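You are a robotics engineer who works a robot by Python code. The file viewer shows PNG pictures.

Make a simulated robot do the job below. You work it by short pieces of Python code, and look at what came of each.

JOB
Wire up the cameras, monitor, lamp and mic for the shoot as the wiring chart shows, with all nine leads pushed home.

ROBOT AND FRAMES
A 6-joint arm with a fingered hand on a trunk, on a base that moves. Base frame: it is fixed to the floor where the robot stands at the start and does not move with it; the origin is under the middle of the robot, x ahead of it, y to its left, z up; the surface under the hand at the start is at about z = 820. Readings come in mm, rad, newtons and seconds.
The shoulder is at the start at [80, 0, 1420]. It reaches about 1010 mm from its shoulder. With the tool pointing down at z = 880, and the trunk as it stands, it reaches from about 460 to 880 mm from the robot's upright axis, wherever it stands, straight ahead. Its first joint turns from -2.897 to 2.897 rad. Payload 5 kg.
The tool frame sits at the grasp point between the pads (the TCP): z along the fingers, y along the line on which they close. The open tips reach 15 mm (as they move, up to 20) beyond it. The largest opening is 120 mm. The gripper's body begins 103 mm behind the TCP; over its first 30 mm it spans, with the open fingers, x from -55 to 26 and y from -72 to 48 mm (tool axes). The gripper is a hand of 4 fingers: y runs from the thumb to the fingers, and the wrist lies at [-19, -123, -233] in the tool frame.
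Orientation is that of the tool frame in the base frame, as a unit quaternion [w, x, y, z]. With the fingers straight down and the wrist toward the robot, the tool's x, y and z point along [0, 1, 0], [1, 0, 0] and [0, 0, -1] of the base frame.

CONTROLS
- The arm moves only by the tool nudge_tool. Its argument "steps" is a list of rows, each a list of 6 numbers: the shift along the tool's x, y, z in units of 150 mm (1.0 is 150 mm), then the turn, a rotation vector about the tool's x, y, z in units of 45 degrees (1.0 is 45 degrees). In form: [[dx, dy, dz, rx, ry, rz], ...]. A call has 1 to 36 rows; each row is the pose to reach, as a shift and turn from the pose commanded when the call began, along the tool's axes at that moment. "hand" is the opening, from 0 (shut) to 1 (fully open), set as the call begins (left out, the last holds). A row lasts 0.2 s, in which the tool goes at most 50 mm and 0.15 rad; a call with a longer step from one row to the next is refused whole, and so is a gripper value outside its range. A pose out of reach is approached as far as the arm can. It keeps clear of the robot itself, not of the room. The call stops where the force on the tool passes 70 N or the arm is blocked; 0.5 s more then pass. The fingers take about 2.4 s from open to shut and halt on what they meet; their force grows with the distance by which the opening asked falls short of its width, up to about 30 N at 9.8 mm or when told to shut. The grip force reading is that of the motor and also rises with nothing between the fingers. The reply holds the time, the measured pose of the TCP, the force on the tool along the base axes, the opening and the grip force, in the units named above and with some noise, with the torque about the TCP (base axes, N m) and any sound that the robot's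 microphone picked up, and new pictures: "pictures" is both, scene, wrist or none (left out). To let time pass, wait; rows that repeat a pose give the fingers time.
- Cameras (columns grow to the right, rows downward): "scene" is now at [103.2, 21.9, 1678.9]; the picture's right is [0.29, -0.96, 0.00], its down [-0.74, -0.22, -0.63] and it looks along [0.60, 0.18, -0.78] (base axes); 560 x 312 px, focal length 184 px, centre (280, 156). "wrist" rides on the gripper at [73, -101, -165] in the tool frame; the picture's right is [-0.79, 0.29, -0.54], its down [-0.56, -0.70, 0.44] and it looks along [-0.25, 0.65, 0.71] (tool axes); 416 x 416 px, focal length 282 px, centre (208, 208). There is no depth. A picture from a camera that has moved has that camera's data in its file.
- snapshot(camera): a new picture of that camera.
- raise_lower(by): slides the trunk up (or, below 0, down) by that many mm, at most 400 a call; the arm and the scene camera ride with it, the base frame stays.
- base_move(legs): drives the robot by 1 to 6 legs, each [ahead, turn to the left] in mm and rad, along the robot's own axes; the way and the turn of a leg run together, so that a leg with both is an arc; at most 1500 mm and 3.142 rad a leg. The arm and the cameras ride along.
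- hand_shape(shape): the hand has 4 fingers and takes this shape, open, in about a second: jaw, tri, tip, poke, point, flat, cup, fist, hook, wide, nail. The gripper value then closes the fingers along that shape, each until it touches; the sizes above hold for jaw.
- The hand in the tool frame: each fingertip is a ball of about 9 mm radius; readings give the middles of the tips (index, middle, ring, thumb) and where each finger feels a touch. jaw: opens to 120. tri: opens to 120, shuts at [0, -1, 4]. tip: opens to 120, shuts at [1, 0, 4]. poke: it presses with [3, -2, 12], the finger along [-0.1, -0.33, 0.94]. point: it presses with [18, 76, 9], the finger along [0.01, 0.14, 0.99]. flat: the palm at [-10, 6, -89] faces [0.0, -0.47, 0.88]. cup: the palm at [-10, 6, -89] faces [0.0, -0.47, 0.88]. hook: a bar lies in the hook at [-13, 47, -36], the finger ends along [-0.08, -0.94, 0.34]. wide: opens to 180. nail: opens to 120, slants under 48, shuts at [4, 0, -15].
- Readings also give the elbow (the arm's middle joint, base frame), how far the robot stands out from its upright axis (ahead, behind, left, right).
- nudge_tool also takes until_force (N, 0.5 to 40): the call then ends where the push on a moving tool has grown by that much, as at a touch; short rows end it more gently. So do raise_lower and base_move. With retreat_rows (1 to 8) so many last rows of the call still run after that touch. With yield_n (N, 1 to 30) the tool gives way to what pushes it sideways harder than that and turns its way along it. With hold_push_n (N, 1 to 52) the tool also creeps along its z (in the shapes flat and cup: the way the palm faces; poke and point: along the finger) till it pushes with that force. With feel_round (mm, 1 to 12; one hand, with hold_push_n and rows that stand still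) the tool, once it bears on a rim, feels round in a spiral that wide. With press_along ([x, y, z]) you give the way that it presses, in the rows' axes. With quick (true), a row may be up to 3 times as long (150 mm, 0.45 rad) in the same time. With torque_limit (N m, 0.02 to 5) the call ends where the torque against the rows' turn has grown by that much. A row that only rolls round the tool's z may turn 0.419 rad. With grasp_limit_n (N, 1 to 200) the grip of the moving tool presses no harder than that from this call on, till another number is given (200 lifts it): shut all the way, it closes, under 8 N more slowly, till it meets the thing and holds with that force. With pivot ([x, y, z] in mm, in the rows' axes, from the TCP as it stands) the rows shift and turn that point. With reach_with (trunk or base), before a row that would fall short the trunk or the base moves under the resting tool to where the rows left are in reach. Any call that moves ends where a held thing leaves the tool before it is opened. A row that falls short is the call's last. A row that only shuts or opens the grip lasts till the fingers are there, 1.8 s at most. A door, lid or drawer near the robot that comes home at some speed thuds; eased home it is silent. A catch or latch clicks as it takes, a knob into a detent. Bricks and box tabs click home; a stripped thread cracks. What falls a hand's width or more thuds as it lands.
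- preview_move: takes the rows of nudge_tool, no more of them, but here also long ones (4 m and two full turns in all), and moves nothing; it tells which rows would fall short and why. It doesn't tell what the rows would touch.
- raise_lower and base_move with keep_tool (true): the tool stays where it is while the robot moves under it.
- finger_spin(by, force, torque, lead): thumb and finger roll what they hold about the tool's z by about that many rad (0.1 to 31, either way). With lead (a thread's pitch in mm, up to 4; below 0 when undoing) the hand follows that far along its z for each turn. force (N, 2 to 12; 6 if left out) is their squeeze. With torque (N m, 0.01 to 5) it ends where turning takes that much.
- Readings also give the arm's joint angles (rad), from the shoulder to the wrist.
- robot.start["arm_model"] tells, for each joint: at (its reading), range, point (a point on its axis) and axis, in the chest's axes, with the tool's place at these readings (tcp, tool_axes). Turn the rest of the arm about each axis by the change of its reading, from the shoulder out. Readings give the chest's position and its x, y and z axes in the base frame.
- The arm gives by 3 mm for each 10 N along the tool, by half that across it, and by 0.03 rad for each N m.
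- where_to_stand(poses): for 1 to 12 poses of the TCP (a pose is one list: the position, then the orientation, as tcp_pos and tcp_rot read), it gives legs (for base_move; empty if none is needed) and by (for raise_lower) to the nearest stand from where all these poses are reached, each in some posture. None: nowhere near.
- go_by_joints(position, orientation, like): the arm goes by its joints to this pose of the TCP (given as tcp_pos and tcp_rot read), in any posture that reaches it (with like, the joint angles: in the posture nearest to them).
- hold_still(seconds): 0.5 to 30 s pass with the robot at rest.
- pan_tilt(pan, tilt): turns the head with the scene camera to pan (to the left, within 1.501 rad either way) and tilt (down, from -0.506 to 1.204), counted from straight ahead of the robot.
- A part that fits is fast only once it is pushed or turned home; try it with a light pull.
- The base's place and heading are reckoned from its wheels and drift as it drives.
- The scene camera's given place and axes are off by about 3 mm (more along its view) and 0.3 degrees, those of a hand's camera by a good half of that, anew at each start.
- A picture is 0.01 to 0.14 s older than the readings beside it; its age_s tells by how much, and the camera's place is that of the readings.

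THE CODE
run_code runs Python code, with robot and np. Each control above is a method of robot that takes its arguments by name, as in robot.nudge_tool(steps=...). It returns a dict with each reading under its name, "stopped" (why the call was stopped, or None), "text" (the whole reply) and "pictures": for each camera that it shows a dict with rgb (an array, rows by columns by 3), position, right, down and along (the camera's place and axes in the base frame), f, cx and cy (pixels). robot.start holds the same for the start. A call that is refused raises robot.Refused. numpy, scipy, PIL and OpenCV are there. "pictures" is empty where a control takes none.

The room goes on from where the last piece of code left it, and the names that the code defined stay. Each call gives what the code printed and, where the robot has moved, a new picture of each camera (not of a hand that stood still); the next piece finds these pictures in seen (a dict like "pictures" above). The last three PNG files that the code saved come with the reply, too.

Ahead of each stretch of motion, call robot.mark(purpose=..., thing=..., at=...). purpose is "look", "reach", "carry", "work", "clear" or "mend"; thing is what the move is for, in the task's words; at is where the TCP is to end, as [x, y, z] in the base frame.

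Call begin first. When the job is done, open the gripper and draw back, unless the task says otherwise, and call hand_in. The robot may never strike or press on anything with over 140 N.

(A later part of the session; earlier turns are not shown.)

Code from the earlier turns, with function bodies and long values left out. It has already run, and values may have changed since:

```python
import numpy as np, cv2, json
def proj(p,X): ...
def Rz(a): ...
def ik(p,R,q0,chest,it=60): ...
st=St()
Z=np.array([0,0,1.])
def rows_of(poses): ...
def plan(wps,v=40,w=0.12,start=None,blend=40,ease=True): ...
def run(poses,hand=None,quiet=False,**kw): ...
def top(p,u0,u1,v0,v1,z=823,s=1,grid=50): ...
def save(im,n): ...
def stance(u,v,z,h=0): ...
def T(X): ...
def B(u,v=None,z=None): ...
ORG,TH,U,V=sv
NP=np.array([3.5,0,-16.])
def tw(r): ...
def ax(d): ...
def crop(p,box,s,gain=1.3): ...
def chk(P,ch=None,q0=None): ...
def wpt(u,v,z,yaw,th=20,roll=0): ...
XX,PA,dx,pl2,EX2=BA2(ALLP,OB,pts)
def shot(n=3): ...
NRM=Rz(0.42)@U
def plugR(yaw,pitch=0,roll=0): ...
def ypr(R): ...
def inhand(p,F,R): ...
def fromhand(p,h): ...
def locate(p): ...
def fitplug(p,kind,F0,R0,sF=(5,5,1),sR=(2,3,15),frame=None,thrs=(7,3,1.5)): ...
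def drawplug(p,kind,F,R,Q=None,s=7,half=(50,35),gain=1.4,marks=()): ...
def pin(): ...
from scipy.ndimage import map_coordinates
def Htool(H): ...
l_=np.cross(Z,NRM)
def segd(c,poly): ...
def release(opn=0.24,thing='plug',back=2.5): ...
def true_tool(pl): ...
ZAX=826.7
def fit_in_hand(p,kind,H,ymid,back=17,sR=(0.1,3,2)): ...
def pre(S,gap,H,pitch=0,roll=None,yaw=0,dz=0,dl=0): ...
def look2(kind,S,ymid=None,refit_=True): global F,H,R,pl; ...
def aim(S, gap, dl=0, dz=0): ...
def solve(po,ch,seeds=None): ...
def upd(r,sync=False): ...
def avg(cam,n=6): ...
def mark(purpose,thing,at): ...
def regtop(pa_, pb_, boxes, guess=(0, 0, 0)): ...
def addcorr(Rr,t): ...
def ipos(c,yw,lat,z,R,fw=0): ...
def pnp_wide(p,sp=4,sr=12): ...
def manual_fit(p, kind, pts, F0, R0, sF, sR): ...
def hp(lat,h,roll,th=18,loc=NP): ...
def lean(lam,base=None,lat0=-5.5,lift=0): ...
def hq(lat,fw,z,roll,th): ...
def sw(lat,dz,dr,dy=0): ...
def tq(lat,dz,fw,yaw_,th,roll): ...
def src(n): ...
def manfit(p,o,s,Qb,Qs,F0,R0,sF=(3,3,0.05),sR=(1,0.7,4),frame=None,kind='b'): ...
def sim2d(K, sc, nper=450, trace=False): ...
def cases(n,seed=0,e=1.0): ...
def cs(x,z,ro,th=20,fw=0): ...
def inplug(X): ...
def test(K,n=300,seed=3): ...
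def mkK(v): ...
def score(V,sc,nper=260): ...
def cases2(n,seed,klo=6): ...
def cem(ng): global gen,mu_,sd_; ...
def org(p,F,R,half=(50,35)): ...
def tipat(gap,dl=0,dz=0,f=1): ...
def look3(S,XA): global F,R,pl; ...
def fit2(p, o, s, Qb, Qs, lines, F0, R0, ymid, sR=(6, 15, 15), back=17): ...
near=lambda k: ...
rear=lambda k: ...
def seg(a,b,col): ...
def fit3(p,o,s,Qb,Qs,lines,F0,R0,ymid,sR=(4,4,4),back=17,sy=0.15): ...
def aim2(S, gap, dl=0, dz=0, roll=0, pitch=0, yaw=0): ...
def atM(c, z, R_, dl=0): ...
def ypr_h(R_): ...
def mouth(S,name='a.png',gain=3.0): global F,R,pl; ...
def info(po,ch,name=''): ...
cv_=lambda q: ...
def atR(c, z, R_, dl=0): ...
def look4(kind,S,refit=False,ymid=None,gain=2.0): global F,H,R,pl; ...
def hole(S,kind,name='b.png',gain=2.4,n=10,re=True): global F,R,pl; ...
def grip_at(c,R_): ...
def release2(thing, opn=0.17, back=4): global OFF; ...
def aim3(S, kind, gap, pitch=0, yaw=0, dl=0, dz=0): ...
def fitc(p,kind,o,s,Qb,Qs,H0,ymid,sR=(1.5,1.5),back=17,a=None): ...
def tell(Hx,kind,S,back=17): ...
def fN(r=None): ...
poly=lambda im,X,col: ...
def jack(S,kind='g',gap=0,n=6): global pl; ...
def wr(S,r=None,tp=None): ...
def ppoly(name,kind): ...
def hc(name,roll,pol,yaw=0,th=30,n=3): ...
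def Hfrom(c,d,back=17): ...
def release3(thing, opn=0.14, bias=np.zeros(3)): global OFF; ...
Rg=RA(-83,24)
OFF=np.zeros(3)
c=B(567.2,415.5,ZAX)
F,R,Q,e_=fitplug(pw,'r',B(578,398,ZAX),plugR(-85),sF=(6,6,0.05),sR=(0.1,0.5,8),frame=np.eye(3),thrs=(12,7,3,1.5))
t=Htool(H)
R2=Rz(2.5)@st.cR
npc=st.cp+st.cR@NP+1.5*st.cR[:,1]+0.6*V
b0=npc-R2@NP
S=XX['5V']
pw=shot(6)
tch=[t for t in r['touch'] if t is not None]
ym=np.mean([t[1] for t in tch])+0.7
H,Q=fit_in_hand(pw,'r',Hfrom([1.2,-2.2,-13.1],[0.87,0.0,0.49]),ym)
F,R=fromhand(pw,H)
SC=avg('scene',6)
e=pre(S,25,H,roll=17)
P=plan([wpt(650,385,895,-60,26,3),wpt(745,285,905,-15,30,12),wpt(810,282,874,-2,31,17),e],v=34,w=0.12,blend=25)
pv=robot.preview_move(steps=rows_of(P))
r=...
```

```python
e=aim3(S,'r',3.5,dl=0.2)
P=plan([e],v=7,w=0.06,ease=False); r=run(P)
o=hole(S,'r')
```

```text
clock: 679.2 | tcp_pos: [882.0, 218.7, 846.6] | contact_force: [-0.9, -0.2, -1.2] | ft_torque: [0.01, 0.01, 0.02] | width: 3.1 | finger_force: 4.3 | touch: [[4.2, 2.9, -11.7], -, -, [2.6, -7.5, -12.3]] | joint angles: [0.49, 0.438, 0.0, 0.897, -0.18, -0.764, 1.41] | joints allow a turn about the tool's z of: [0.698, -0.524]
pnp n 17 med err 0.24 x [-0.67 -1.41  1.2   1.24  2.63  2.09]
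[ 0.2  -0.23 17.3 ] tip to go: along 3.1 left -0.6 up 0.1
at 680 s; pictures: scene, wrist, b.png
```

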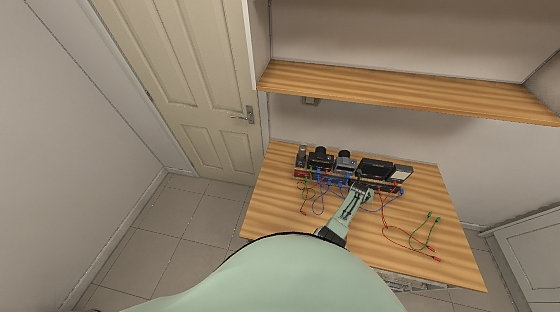

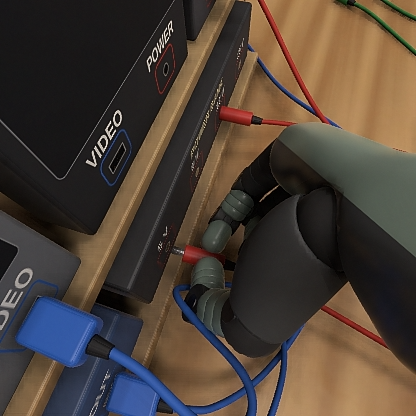

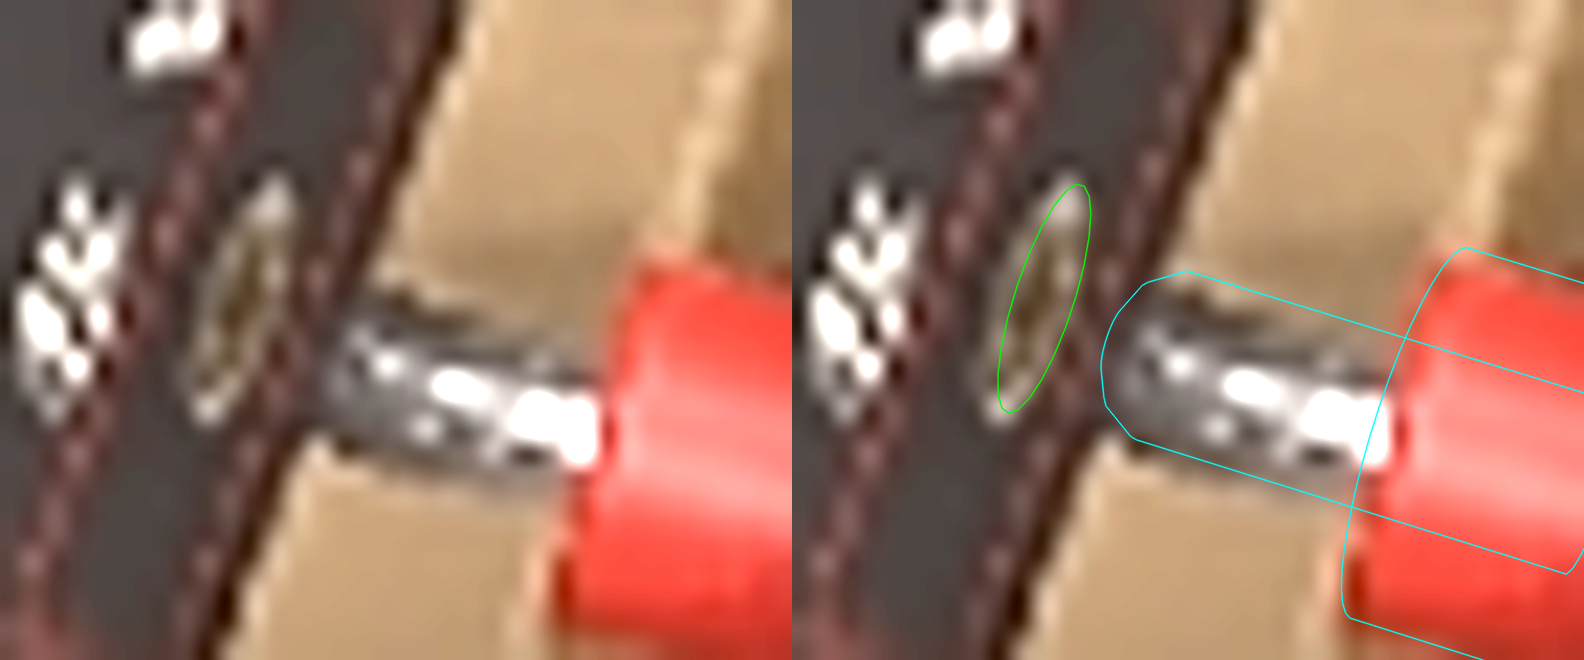

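```python
b0=st.cp-0.85*l_+0.25*Z
mark('work','push the red plug into BANK 5 V',b0+13*NRM)
r=run([(b0+d*NRM,st.cR) for d in (1,2.4,3.7,5,6.3,7.6,8.8)],until_force=3); print(fN())
o=hole(S,'r')
```

```text
STOPPED stopped in row 7: the force on the tool changed by as much as was asked; the commanded pose now lies on the row's line, as far along as the tool got
clock: 682.0 | tcp_pos: [890.1, 215.9, 845.7] | contact_force: [-0.9, 0.6, 0.8] | ft_torque: [-0.01, 0.01, -0.01] | width: 2.6 | finger_force: 8.3 | touch: [[1.1, 2.6, -8.0], -, -, [2.0, -8.9, -10.2]] | joint angles: [0.487, 0.463, 0.0, 0.852, -0.187, -0.747, 1.421] | joints allow a turn about the tool's z of: [0.698, -0.524] | stopped in row 7: the force on the tool changed by as much as was asked; the commanded pose now lies on the row's line, as far along as the tool got
[-1.   0.5  0.8]
pnp n 16 med err 0.21 x [ 0.2  -1.07 -0.09  0.71  2.14  1.  ]
[ 0.24 -0.22 17.26] tip to go: along -4.0 left 0.4 up 0.4
at 682 s; pictures: scene, wrist, b.png
```

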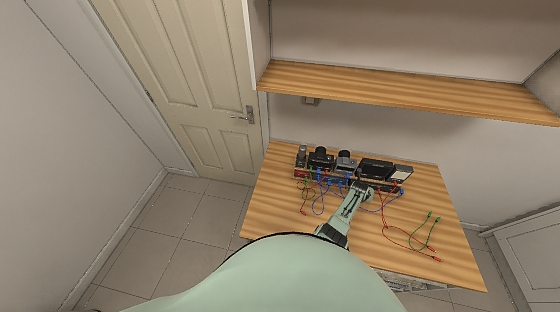

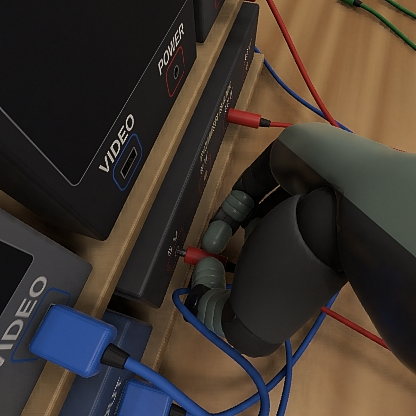

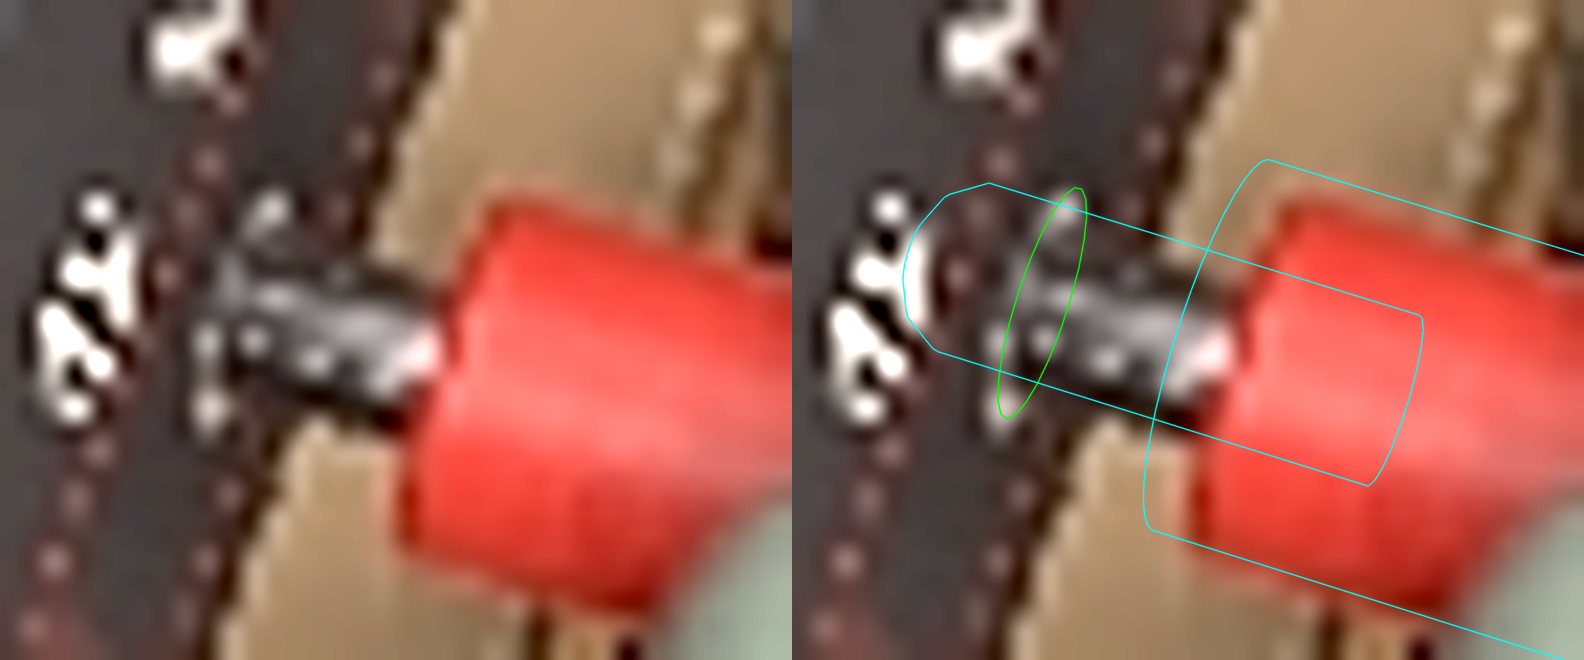

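```python
b0=st.cp.copy(); bias=1.5*l_+3.2*Z
r=run([(b0+a*bias,st.cR) for a in (0.35,0.6,0.75,0.85,0.95,1,1,1,1,1)],hand=0,grasp_limit_n=200,hold_push_n=18,press_along=ax(NRM)); print(r['fingertips'],fN())
jack(S,'r'); print(wr(S))
```

```text
clock: 684.2 | tcp_pos: [898.0, 216.3, 848.4] | contact_force: [-16.6, 1.7, 0.2] | mean force: [-15.61, 1.06, -0.23] | ft_torque: [0.01, -0.13, -0.02] | width: 1.8 | finger_force: 30.4 | touch: [[2.2, 4.0, -7.8], -, -, [0.7, -7.7, -9.3]] | joint angles: [0.475, 0.503, 0.0, 0.789, -0.202, -0.735, 1.447] | joints allow a turn about the tool's z of: [0.524, -0.524] | heard: snap
[[4.8, 10.0, -14.2], [-11.5, -3.1, -69.0], [-32.7, -5.3, -77.6], [-0.2, -14.0, -17.3]] [-16.7  -0.    0.2]
pnp n 14 med err 0.3 x [-0.27 -1.14  1.44  1.08  2.45  0.76]
touch [[-12.4, -4.3, -3.4], None, None, [-14.6, 6.7, 0.6]] BM [-15.3  -0.3   5.2]
(array([-16.7,  -0. ,   0.2]), array([24., 36., 12.]))
at 684 s; pictures: scene, wrist, a.png
```

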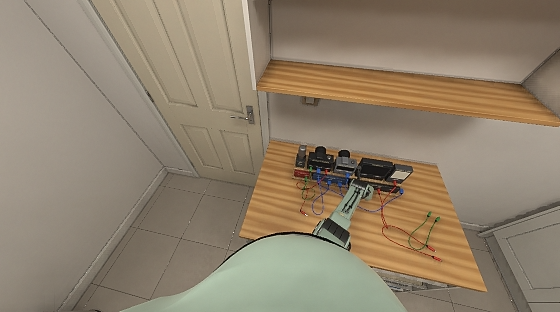

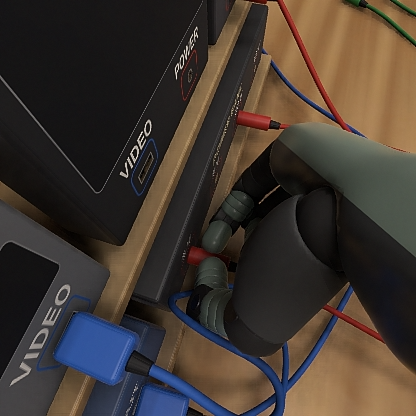

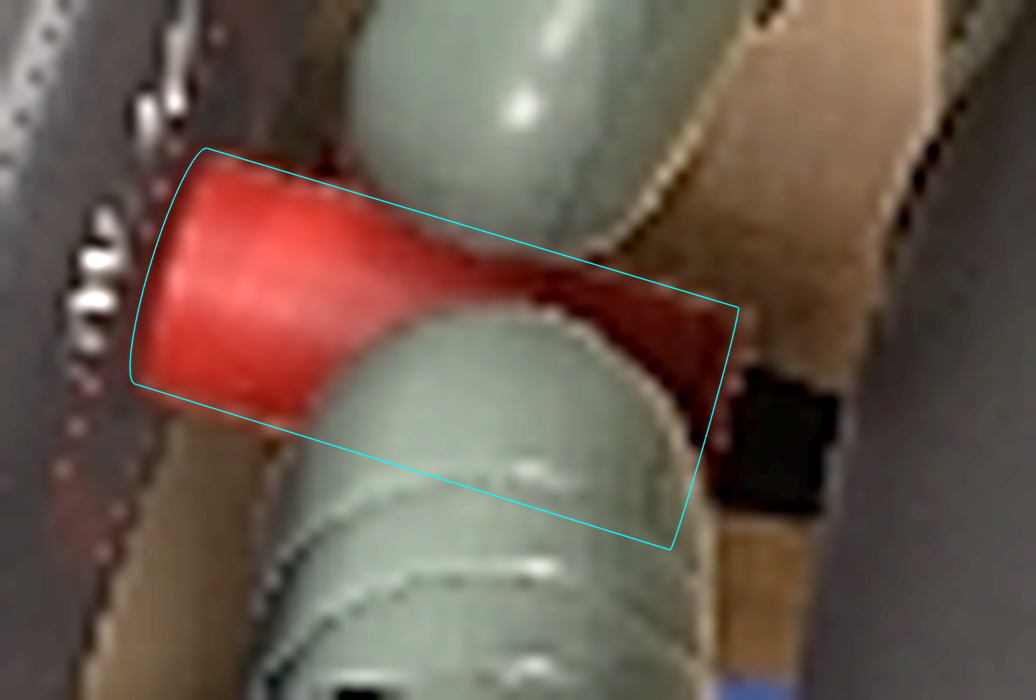

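```python
def release3(thing,opn=0.14,bias=np.zeros(3),pre_=6.5,tail=()):
    # take the push off, open, and draw back and up off the seated plug
    global OFF
    b0=st.cp-bias-pre_*NRM; W=[(b0+0.5*bias+0.5*pre_*NRM,st.cR),(b0,st.cR),(b0-2*NRM,st.cR),(b0-4*NRM+3*Z,st.cR),(b0-9*NRM+10*Z,st.cR),(b0-17*NRM+19*Z,st.cR)]+[(b0+d,st.cR) for d in tail]
    mark('clear',thing,W[-1][0]+pre_*NRM)
    r=run(W,hand=opn,quiet=True)
    tp,tR=true_tool(shot(1)); d=st.cp-(tp+st.p)/2; st.cp=(tp+st.p)/2; OFF=np.zeros(3); print('resync',d.round(1),'force',r['contact_force'],r.get('touch'))
release3('red plug in BANK 5 V',tail=[-32*NRM+27*Z-7*l_,-52*NRM+35*Z-17*l_,-68*NRM+45*Z-24*l_])
SC=avg('scene',8); save(top(SC,520,1000,150,800,s=2.0),'c.png')
pl=locate(shot(5)); save(crop(pl,(0,0,416,416),2.4,1.6),'a.png')
```

```text
resync [-7.1 -0.7 -1.3] force [0.2, 1.2, -0.4] None
pnp n 19 med err 0.18 x [-0.18 -0.84  0.45 -0.31  0.86  1.59]
at 686 s; pictures: scene, wrist, c.png, a.png
```

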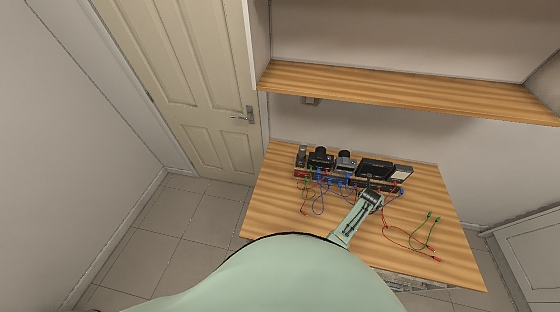

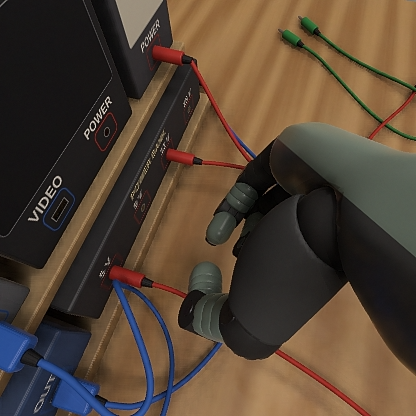

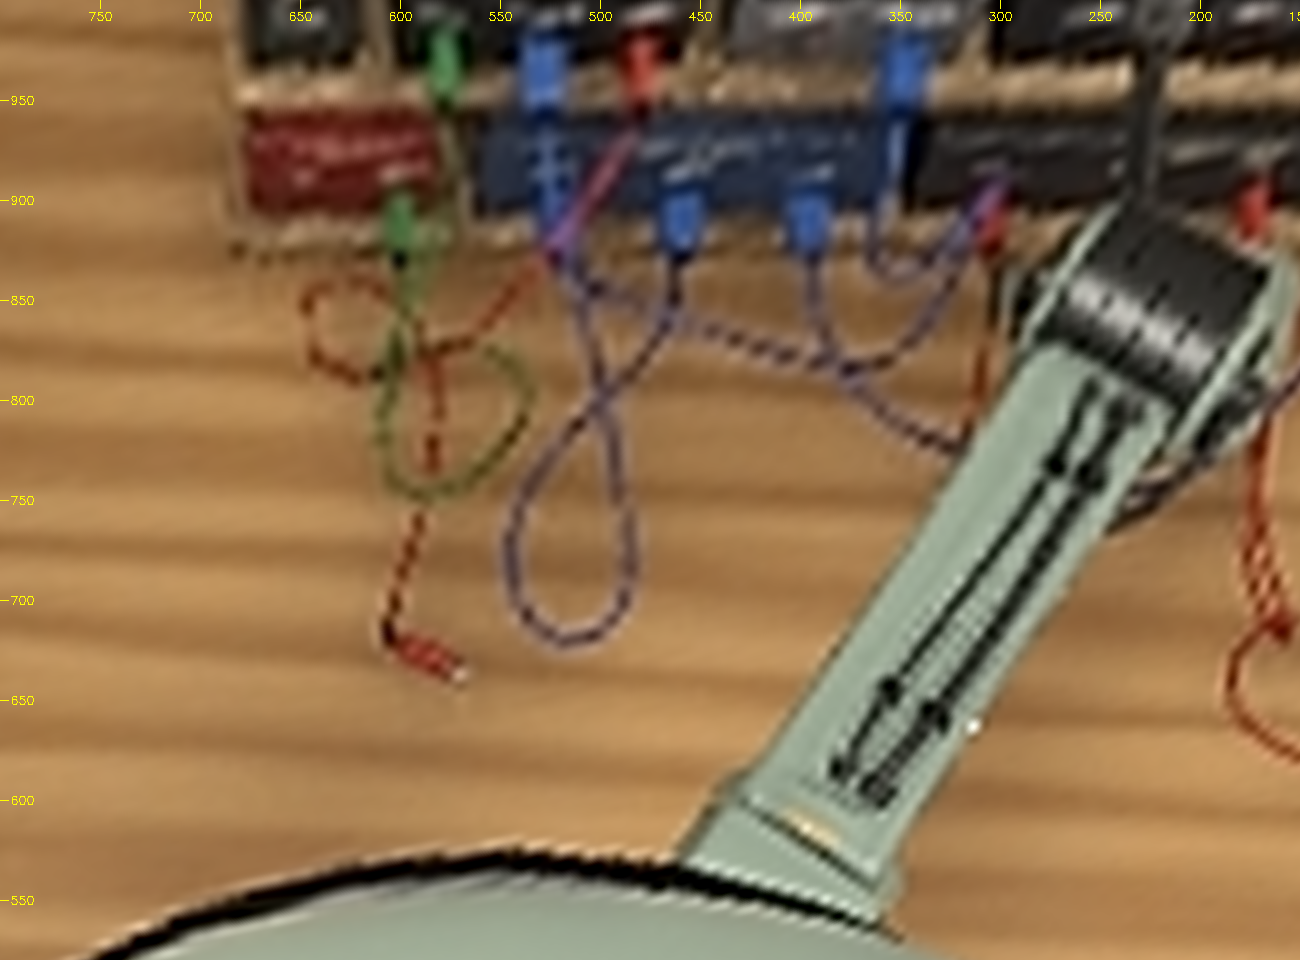

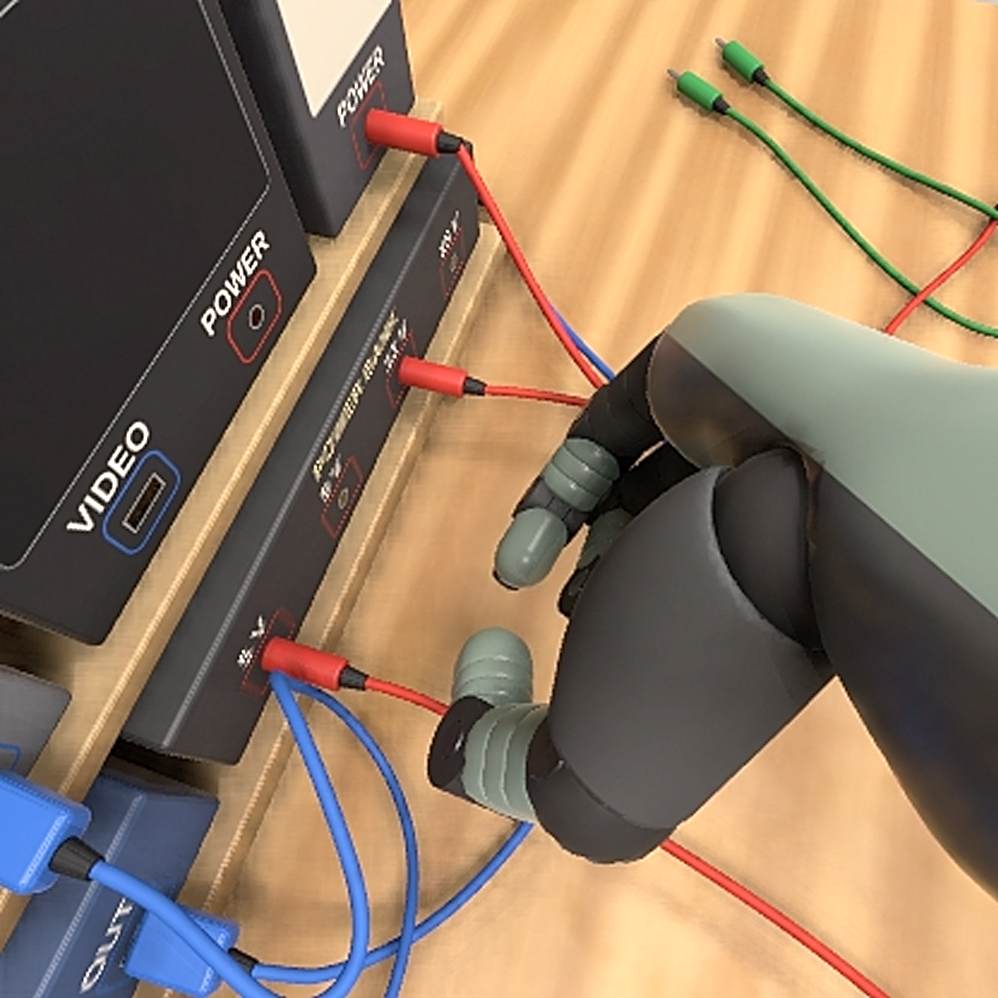

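```python
SC=avg('scene',12); save(top(SC,560,760,240,480,s=4,grid=20),'c.png'); save(crop(SC,(290,190,400,260),10,1.2),'a.png'); save(top(pl,560,860,250,500,s=3,grid=20),'b.png')
```

```text
at 686 s; pictures: c.png, a.png, b.png
```

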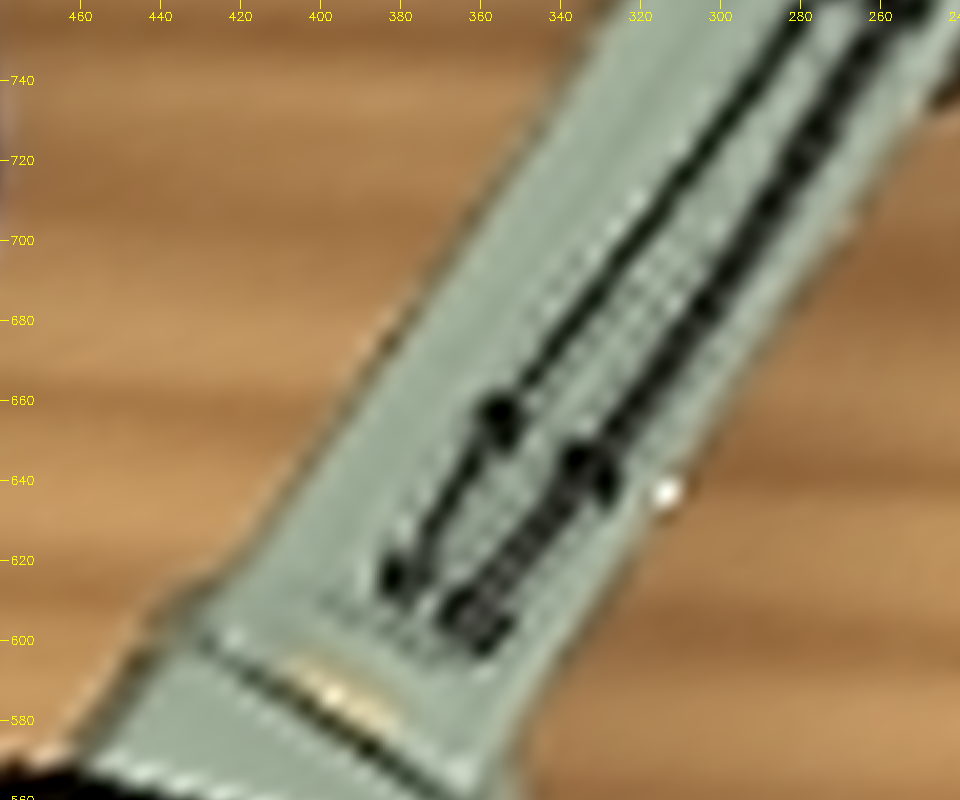

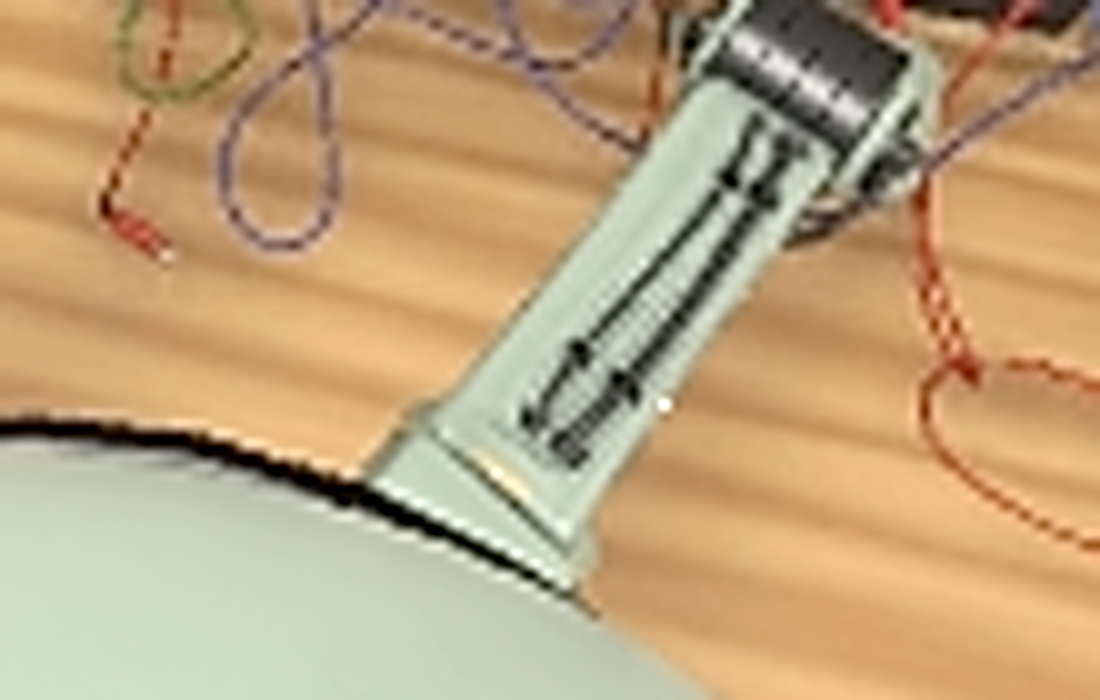

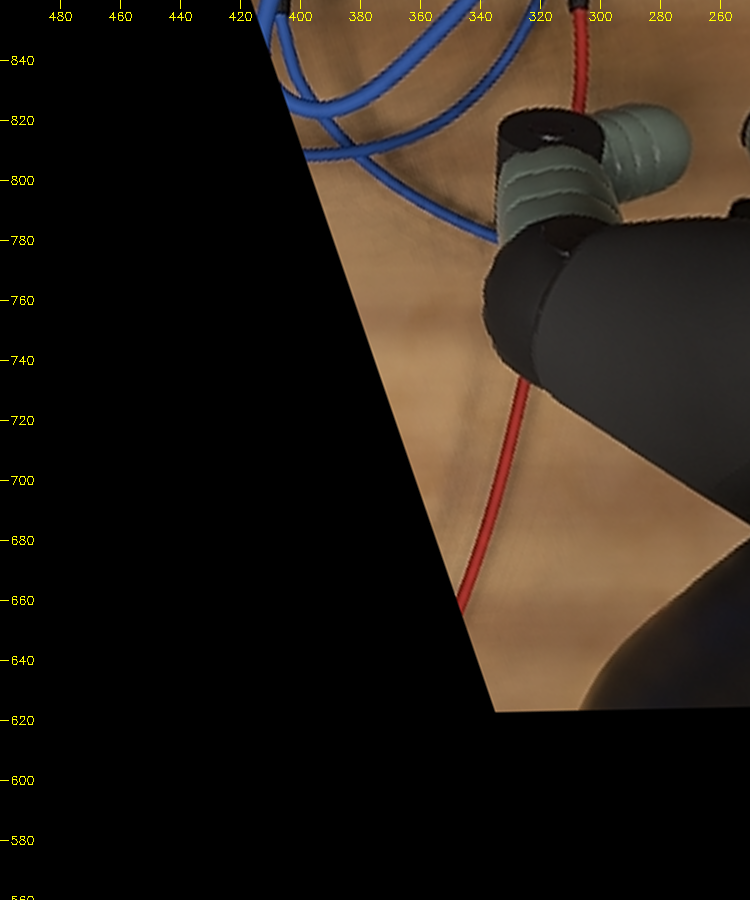

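```python
def scan(name,po,chs):
    out=[]
    for k,ch in chs:
        q=solve(po,ch)
        if q is None:
            for s6 in (-2.5,-1.6):
                rel_=ch[1].T@(po[0]-ch[0]); q_,e,a=ik(po[0],po[1],np.array([-np.arctan2(rel_[1],rel_[0]-80),0.5,0,1.0,0.2,-1.7,s6]),ch,it=60)
                if e<1 and a<0.5 and q_[3]>0.2 and q_[5]<0: q=q_; break
        out.append('%s:%s'%(k,None if q is None else [float(round(q[i],2)) for i in (3,5,6)]))
    print(name,' '.join(out))
L=[(z,stance(175,621,z)) for z in (1400,1440,1470,1500,1535)]
for yaw,th in ((-115,24),(-115,28),(-120,26),(-125,26)):
    for z in (831,870): scan('A L %d %d %d'%(yaw,th,z),wpt(672,588,z,yaw,th),L)
for uv in ((175,400),(175,470)):
  M=[(z,stance(*uv,z)) for z in (1360,1400,1440,1470,1500)]
  for yaw,th in ((-115,26),):
    for z in (831,870): scan('A M%s %d %d %d'%(uv,yaw,th,z),wpt(672,588,z,yaw,th),M)
```

```text
A L -115 24 831 1400:None 1440:None 1470:None 1500:[0.35, -1.82, -2.54] 1535:None
A L -115 24 870 1400:None 1440:None 1470:None 1500:None 1535:[0.43, -1.86, -2.54]
A L -115 28 831 1400:None 1440:None 1470:[0.56, -1.99, -2.5] 1500:None 1535:None
A L -115 28 870 1400:None 1440:None 1470:None 1500:None 1535:None
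A L -120 26 831 1400:None 1440:None 1470:[0.59, -2.0, -2.45] 1500:None 1535:None
A L -120 26 870 1400:None 1440:None 1470:None 1500:None 1535:None
A L -125 26 831 1400:None 1440:None 1470:[0.55, -1.98, -2.39] 1500:None 1535:None
A L -125 26 870 1400:None 1440:None 1470:None 1500:None 1535:None
A M(175, 400) -115 26 831 1360:None 1400:None 1440:None 1470:None 1500:None
A M(175, 400) -115 26 870 1360:None 1400:None 1440:None 1470:[0.24, -1.86, -2.18] 1500:None
A M(175, 470) -115 26 831 1360:None 1400:None 1440:None 1470:None 1500:None
A M(175, 470) -115 26 870 1360:None 1400:None 1440:None 1470:None 1500:[0.36, -1.89, -2.27]
at 686 s; pictures: none, as the robot has not moved
```

```python
def solveN(po,ch):
    rel_=ch[1].T@(po[0]-ch[0])
    for s3 in (0.9,0.5):
        q_,e,a=ik(po[0],po[1],np.array([-np.arctan2(rel_[1],rel_[0]-80),0.6,0,s3,0.1,-1.8,-2.4]),ch,it=80)
        if e<0.7 and a<0.3 and q_[3]>0.1: return q_
for roll,th,yaw in ((4,25,-116),(4,22,-116),(6,25,-116),(4,25,-135)):
  for z in (830,850,875):
    out=[]
    for tz in (1470,1485,1500,1515,1535):
        q=solveN(wpt(673,588,z,yaw,th,roll),stance(175,621,tz)); out.append('%d:%s'%(tz,None if q is None else [float(round(q[i],2)) for i in (3,5,6)]))
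    print(roll,th,yaw,z,' '.join(out))
for yaw in (-50,-60,-70): scan('pos %d'%yaw,wpt(673,588,831,yaw,25),L)
```

```text
4 25 -116 830 1470:None 1485:[0.69, -1.96, -2.49] 1500:[0.57, -1.88, -2.49] 1515:[0.36, -1.75, -2.48] 1535:None
4 25 -116 850 1470:None 1485:None 1500:[0.72, -1.99, -2.49] 1515:[0.61, -1.91, -2.49] 1535:[0.36, -1.75, -2.48]
4 25 -116 875 1470:None 1485:None 1500:None 1515:None 1535:[0.65, -1.94, -2.49]
4 22 -116 830 1470:None 1485:[0.77, -1.98, -2.53] 1500:[0.66, -1.91, -2.53] 1515:[0.53, -1.82, -2.52] 1535:None
4 22 -116 850 1470:None 1485:None 1500:[0.8, -2.0, -2.53] 1515:[0.7, -1.94, -2.53] 1535:[0.53, -1.82, -2.52]
4 22 -116 875 1470:None 1485:None 1500:None 1515:None 1535:[0.73, -1.96, -2.53]
6 25 -116 830 1470:None 1485:[0.76, -1.97, -2.48] 1500:[0.66, -1.9, -2.48] 1515:[0.52, -1.81, -2.47] 1535:None
6 25 -116 850 1470:None 1485:None 1500:[0.79, -1.99, -2.48] 1515:[0.7, -1.93, -2.48] 1535:[0.52, -1.81, -2.47]
6 25 -116 875 1470:None 1485:None 1500:None 1515:None 1535:[0.73, -1.95, -2.48]
4 25 -135 830 1470:[0.71, -1.99, -2.24] 1485:[0.59, -1.91, -2.25] 1500:[0.43, -1.8, -2.26] 1515:None 1535:None
4 25 -135 850 1470:None 1485:None 1500:[0.64, -1.94, -2.24] 1515:[0.49, -1.85, -2.26] 1535:None
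4 25 -135 875 1470:None 1485:None 1500:None 1515:[0.71, -1.99, -2.24] 1535:[0.55, -1.88, -2.25]
pos -50 1400:None 1440:None 1470:[1.29, -1.95, 2.78] 1500:[1.17, -1.87, 2.84] 1535:[1.01, -1.77, 2.91]
pos -60 1400:None 1440:None 1470:[1.19, -2.01, 2.93] 1500:[1.06, -1.92, 2.99] 1535:None
pos -70 1400:None 1440:None 1470:None 1500:None 1535:None
at 686 s; pictures: none, as the robot has not moved
```

```python
e=wpt(552,405,880,-78,24)
mark('reach','red lead plug for GREY CAMERA POWER',e[0])
P=plan([wpt(700,320,920,-30,28,10),e],v=45,w=0.13,blend=45); qs=chk(P); print(qs[:,5].min(),qs[:,6].max())
pv=robot.preview_move(steps=rows_of(P)); print(pv['text'][:200])
if pv['text'].startswith('every'):
    r=run(P,hand=0.18)
    pw=shot(6); save(crop(pw,(0,0,416,416),2.4,1.4),'a.png'); save(top(pw,480,700,300,560,z=825,s=3.5,grid=20),'b.png')
```

```text
n 12 worst 0.0 qend [0.21, 0.07, 0.0, 1.43, -0.62, -1.95, 2.76] maxstep 0.18
clear [('ring', 'table', 56, 11), ('thk', 'table', 57, 11), ('dip', 'table', 59, 11), ('ringp', 'table', 59, 11)]
-1.946479634658487 2.761712878411525
every row is in reach
fingertips at the last pose, as now bent (base frame): [[569.0, 338.0, 876.0], [589.0, 370.0, 906.0], [589.0, 395.0, 906.0], [606.0, 343.0, 876.0]]
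clock: 689.3 | tcp_pos: [588.8, 337.9, 860.9] | contact_force: [0.2, -0.1, 0.2] | ft_torque: [0.02, 0.02, 0.01] | width: 20.6 | finger_force: 0.0 | joint angles: [0.211, 0.068, 0.0, 1.429, -0.625, -1.927, 2.765] | joints allow a turn about the tool's z of: [0.175, -1.396]
at 689 s; pictures: scene, wrist, a.png, b.png
```

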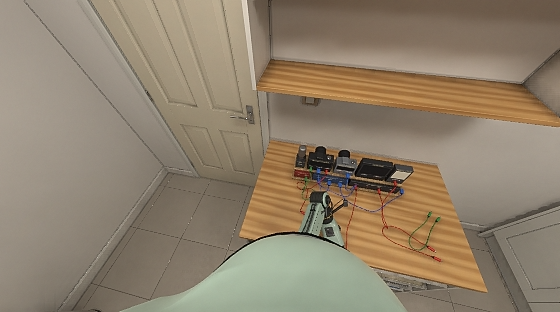

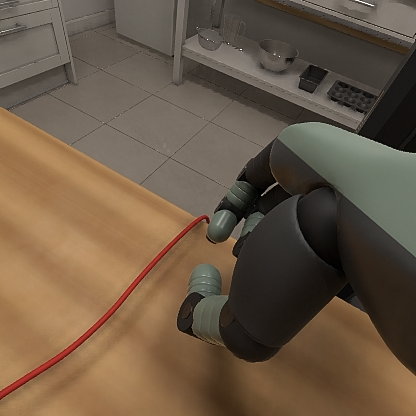

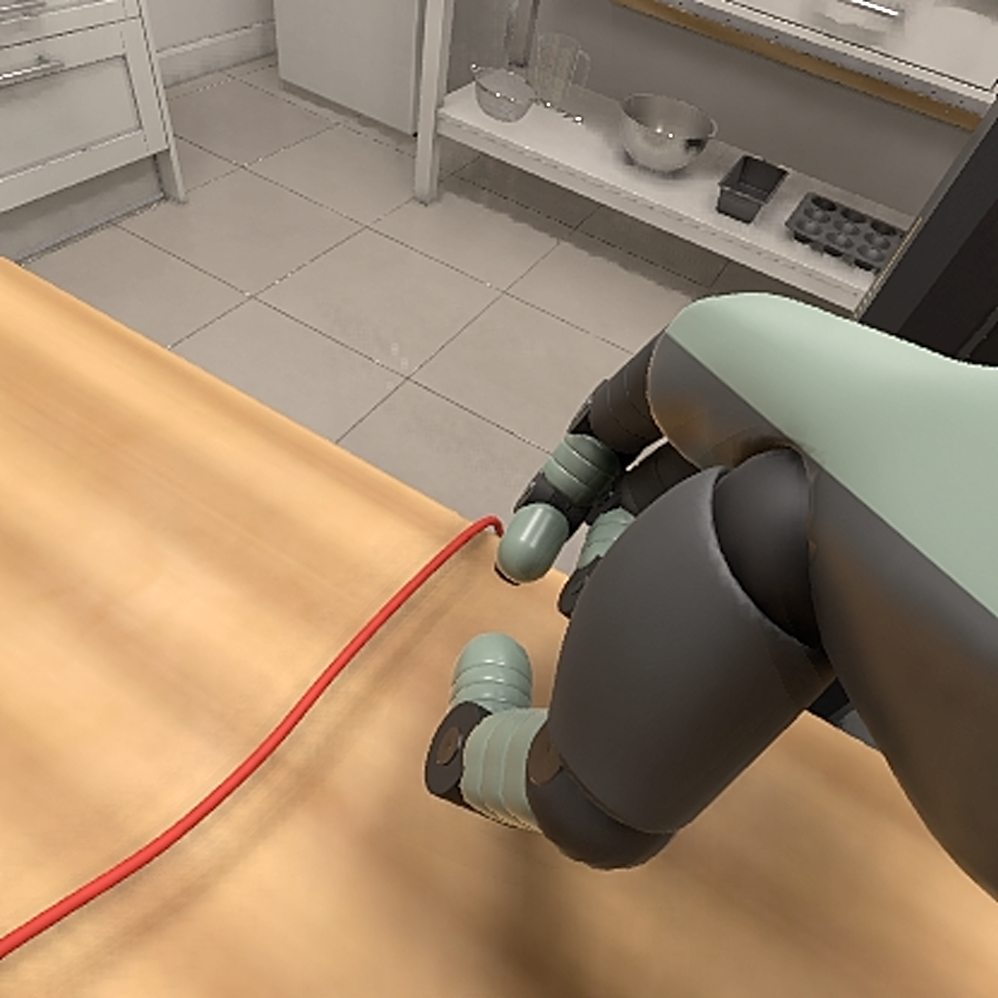

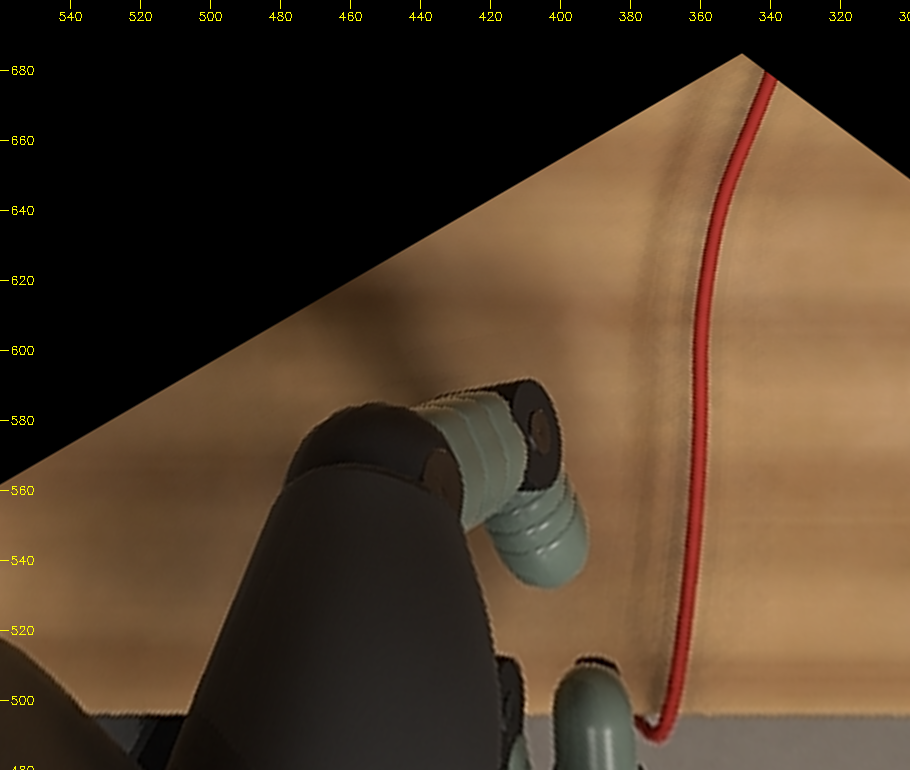

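```python
pw0=pw
for yaw,th in ((-35,12),(-40,15),(-30,5),(-45,18)):
    rows=[wpt(535,366,868,yaw,th),wpt(530,366,830,yaw,th),wpt(520,368,930,yaw,th),wpt(520,368,1030,yaw,th),wpt(680,410,1030,yaw,th),wpt(660,410,960,yaw,th),wpt(545,420,845,yaw,th)]
    pv=robot.preview_move(steps=rows_of(rows)); print(yaw,th,pv['text'][:260].split('\n')[0])
SC=avg('scene',10); save(top(SC,480,900,200,560,s=2.5),'c.png')
```

```text
-35 12 every row is in reach
-40 15 every row is in reach
-30 5 every row is in reach
-45 18 every row is in reach
at 689 s; pictures: scene, wrist, c.png
```

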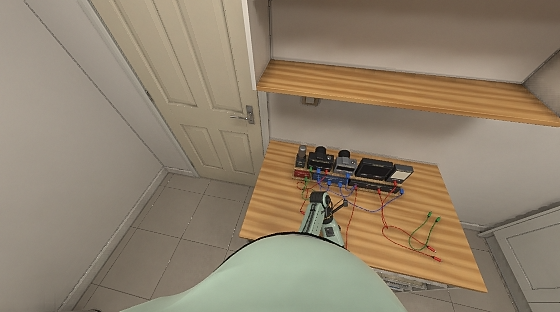

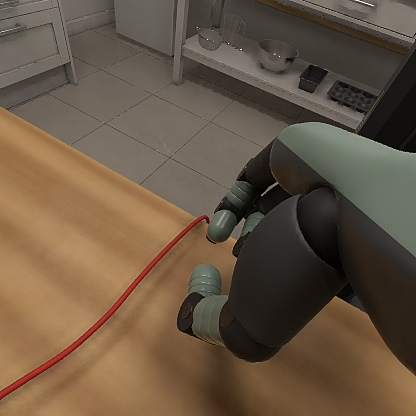

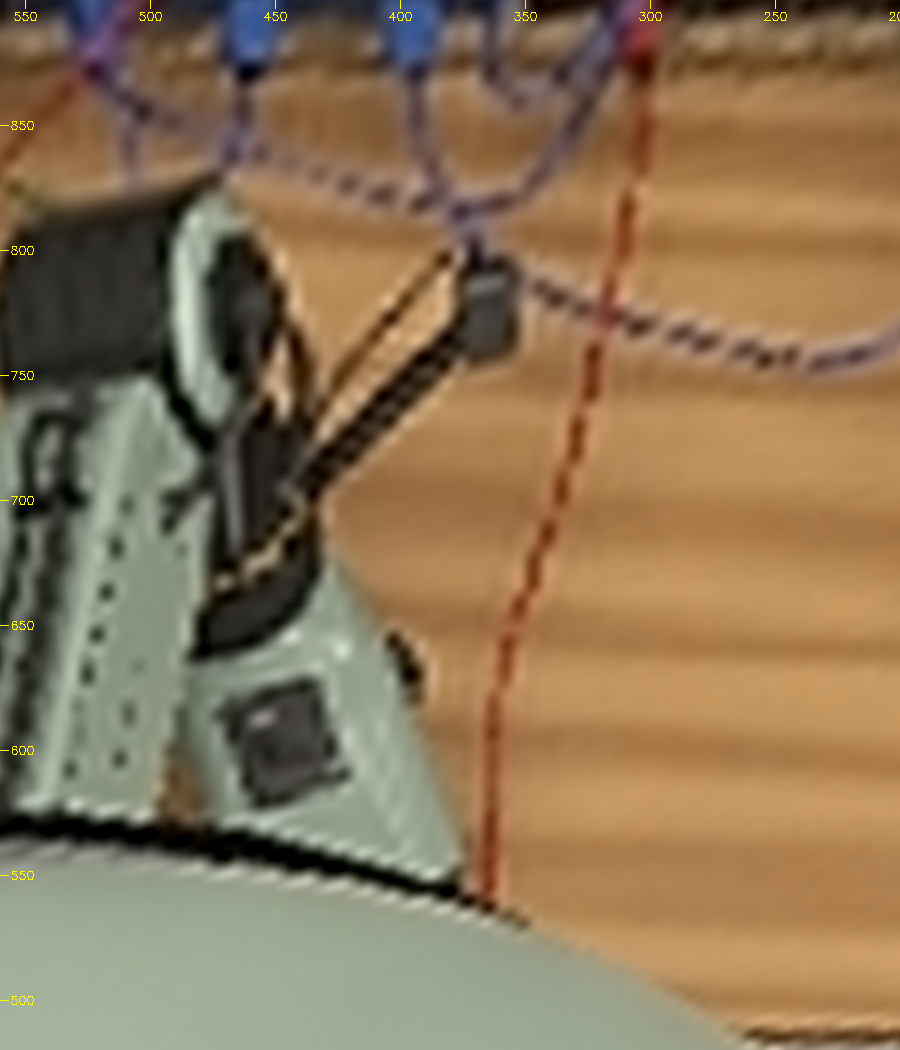

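```python
yaw,th=-22,8
rows=[wpt(535,364,868,yaw,th),wpt(530,364,830,yaw,th),wpt(520,368,930,yaw,th),wpt(520,368,1030,yaw,th),wpt(680,410,1030,yaw,th),wpt(660,410,960,yaw,th),wpt(545,420,845,yaw,th)]
pv=robot.preview_move(steps=rows_of(rows)); print(pv['text'][:260].split('\n')[0])
if not pv['text'].startswith('every'): yaw,th=-30,5
e=wpt(533,364,868,yaw,th); mark('mend','red plug hanging over the table edge',e[0])
P=plan([e],v=30,w=0.13); chk(P); r=run(P)
pw=shot(6); save(crop(pw,(0,0,416,416),2.4,1.4),'a.png')
def cordv(p,u,z,v0=340,v1=400):
    vs=np.arange(v0,v1,0.25); X=np.array([B(u,v,z) for v in vs]); uv=proj(p,X); 
    im=p['rgb'].astype(float); c=np.array([map_coordinates(im[...,k],[uv[:,1]-.5,uv[:,0]-.5],order=1,mode='constant') for k in range(3)])
    w=np.clip((c[0]-2.0*c[1])/(c[0]+10),0,1); return (w*vs).sum()/w.sum() if w.sum()>0.5 else np.nan
for u in (505,520,560,580,600,620):
    print(u,[ (z,round(cordv(pw0,u,z),1),round(cordv(pw,u,z),1)) for z in (824,830,836)])
```

```text
every row is in reach
n 9 worst 0.0 qend [0.43, -0.19, 0.0, 1.73, -0.65, -1.42, 1.64] maxstep 0.16
clear [('thk', 'table', 46, 8), ('dip', 'table', 48, 8), ('ring', 'table', 56, 0), ('ringp', 'table', 60, 0)]
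clock: 691.4 | tcp_pos: [563.7, 303.2, 847.9] | contact_force: [-0.4, 1.5, -0.1] | ft_torque: [0.0, -0.01, 0.0] | width: 20.6 | finger_force: 0.1 | joint angles: [0.426, -0.185, 0.0, 1.719, -0.653, -1.393, 1.642] | joints allow a turn about the tool's z of: [1.396, -0.349]
505 [(824, np.float64(366.7), np.float64(362.5)), (830, np.float64(369.0), np.float64(365.5)), (836, np.float64(371.8), np.float64(369.1))]
520 [(824, np.float64(364.5), nan), (830, np.float64(366.6), nan), (836, np.float64(368.8), nan)]
560 [(824, np.float64(360.6), np.float64(356.0)), (830, np.float64(362.6), np.float64(358.7)), (836, np.float64(364.5), np.float64(361.3))]
580 [(824, np.float64(360.0), np.float64(355.1)), (830, np.float64(361.5), np.float64(357.7)), (836, np.float64(363.5), np.float64(360.3))]
600 [(824, np.float64(359.7), np.float64(354.9)), (830, np.float64(361.6), np.float64(357.4)), (836, np.float64(363.4), np.float64(360.2))]
620 [(824, np.float64(357.9), np.float64(353.3)), (830, np.float64(360.0), np.float64(356.1)), (836, np.float64(362.0), np.float64(358.8))]
at 691 s; pictures: scene, wrist, a.png
```

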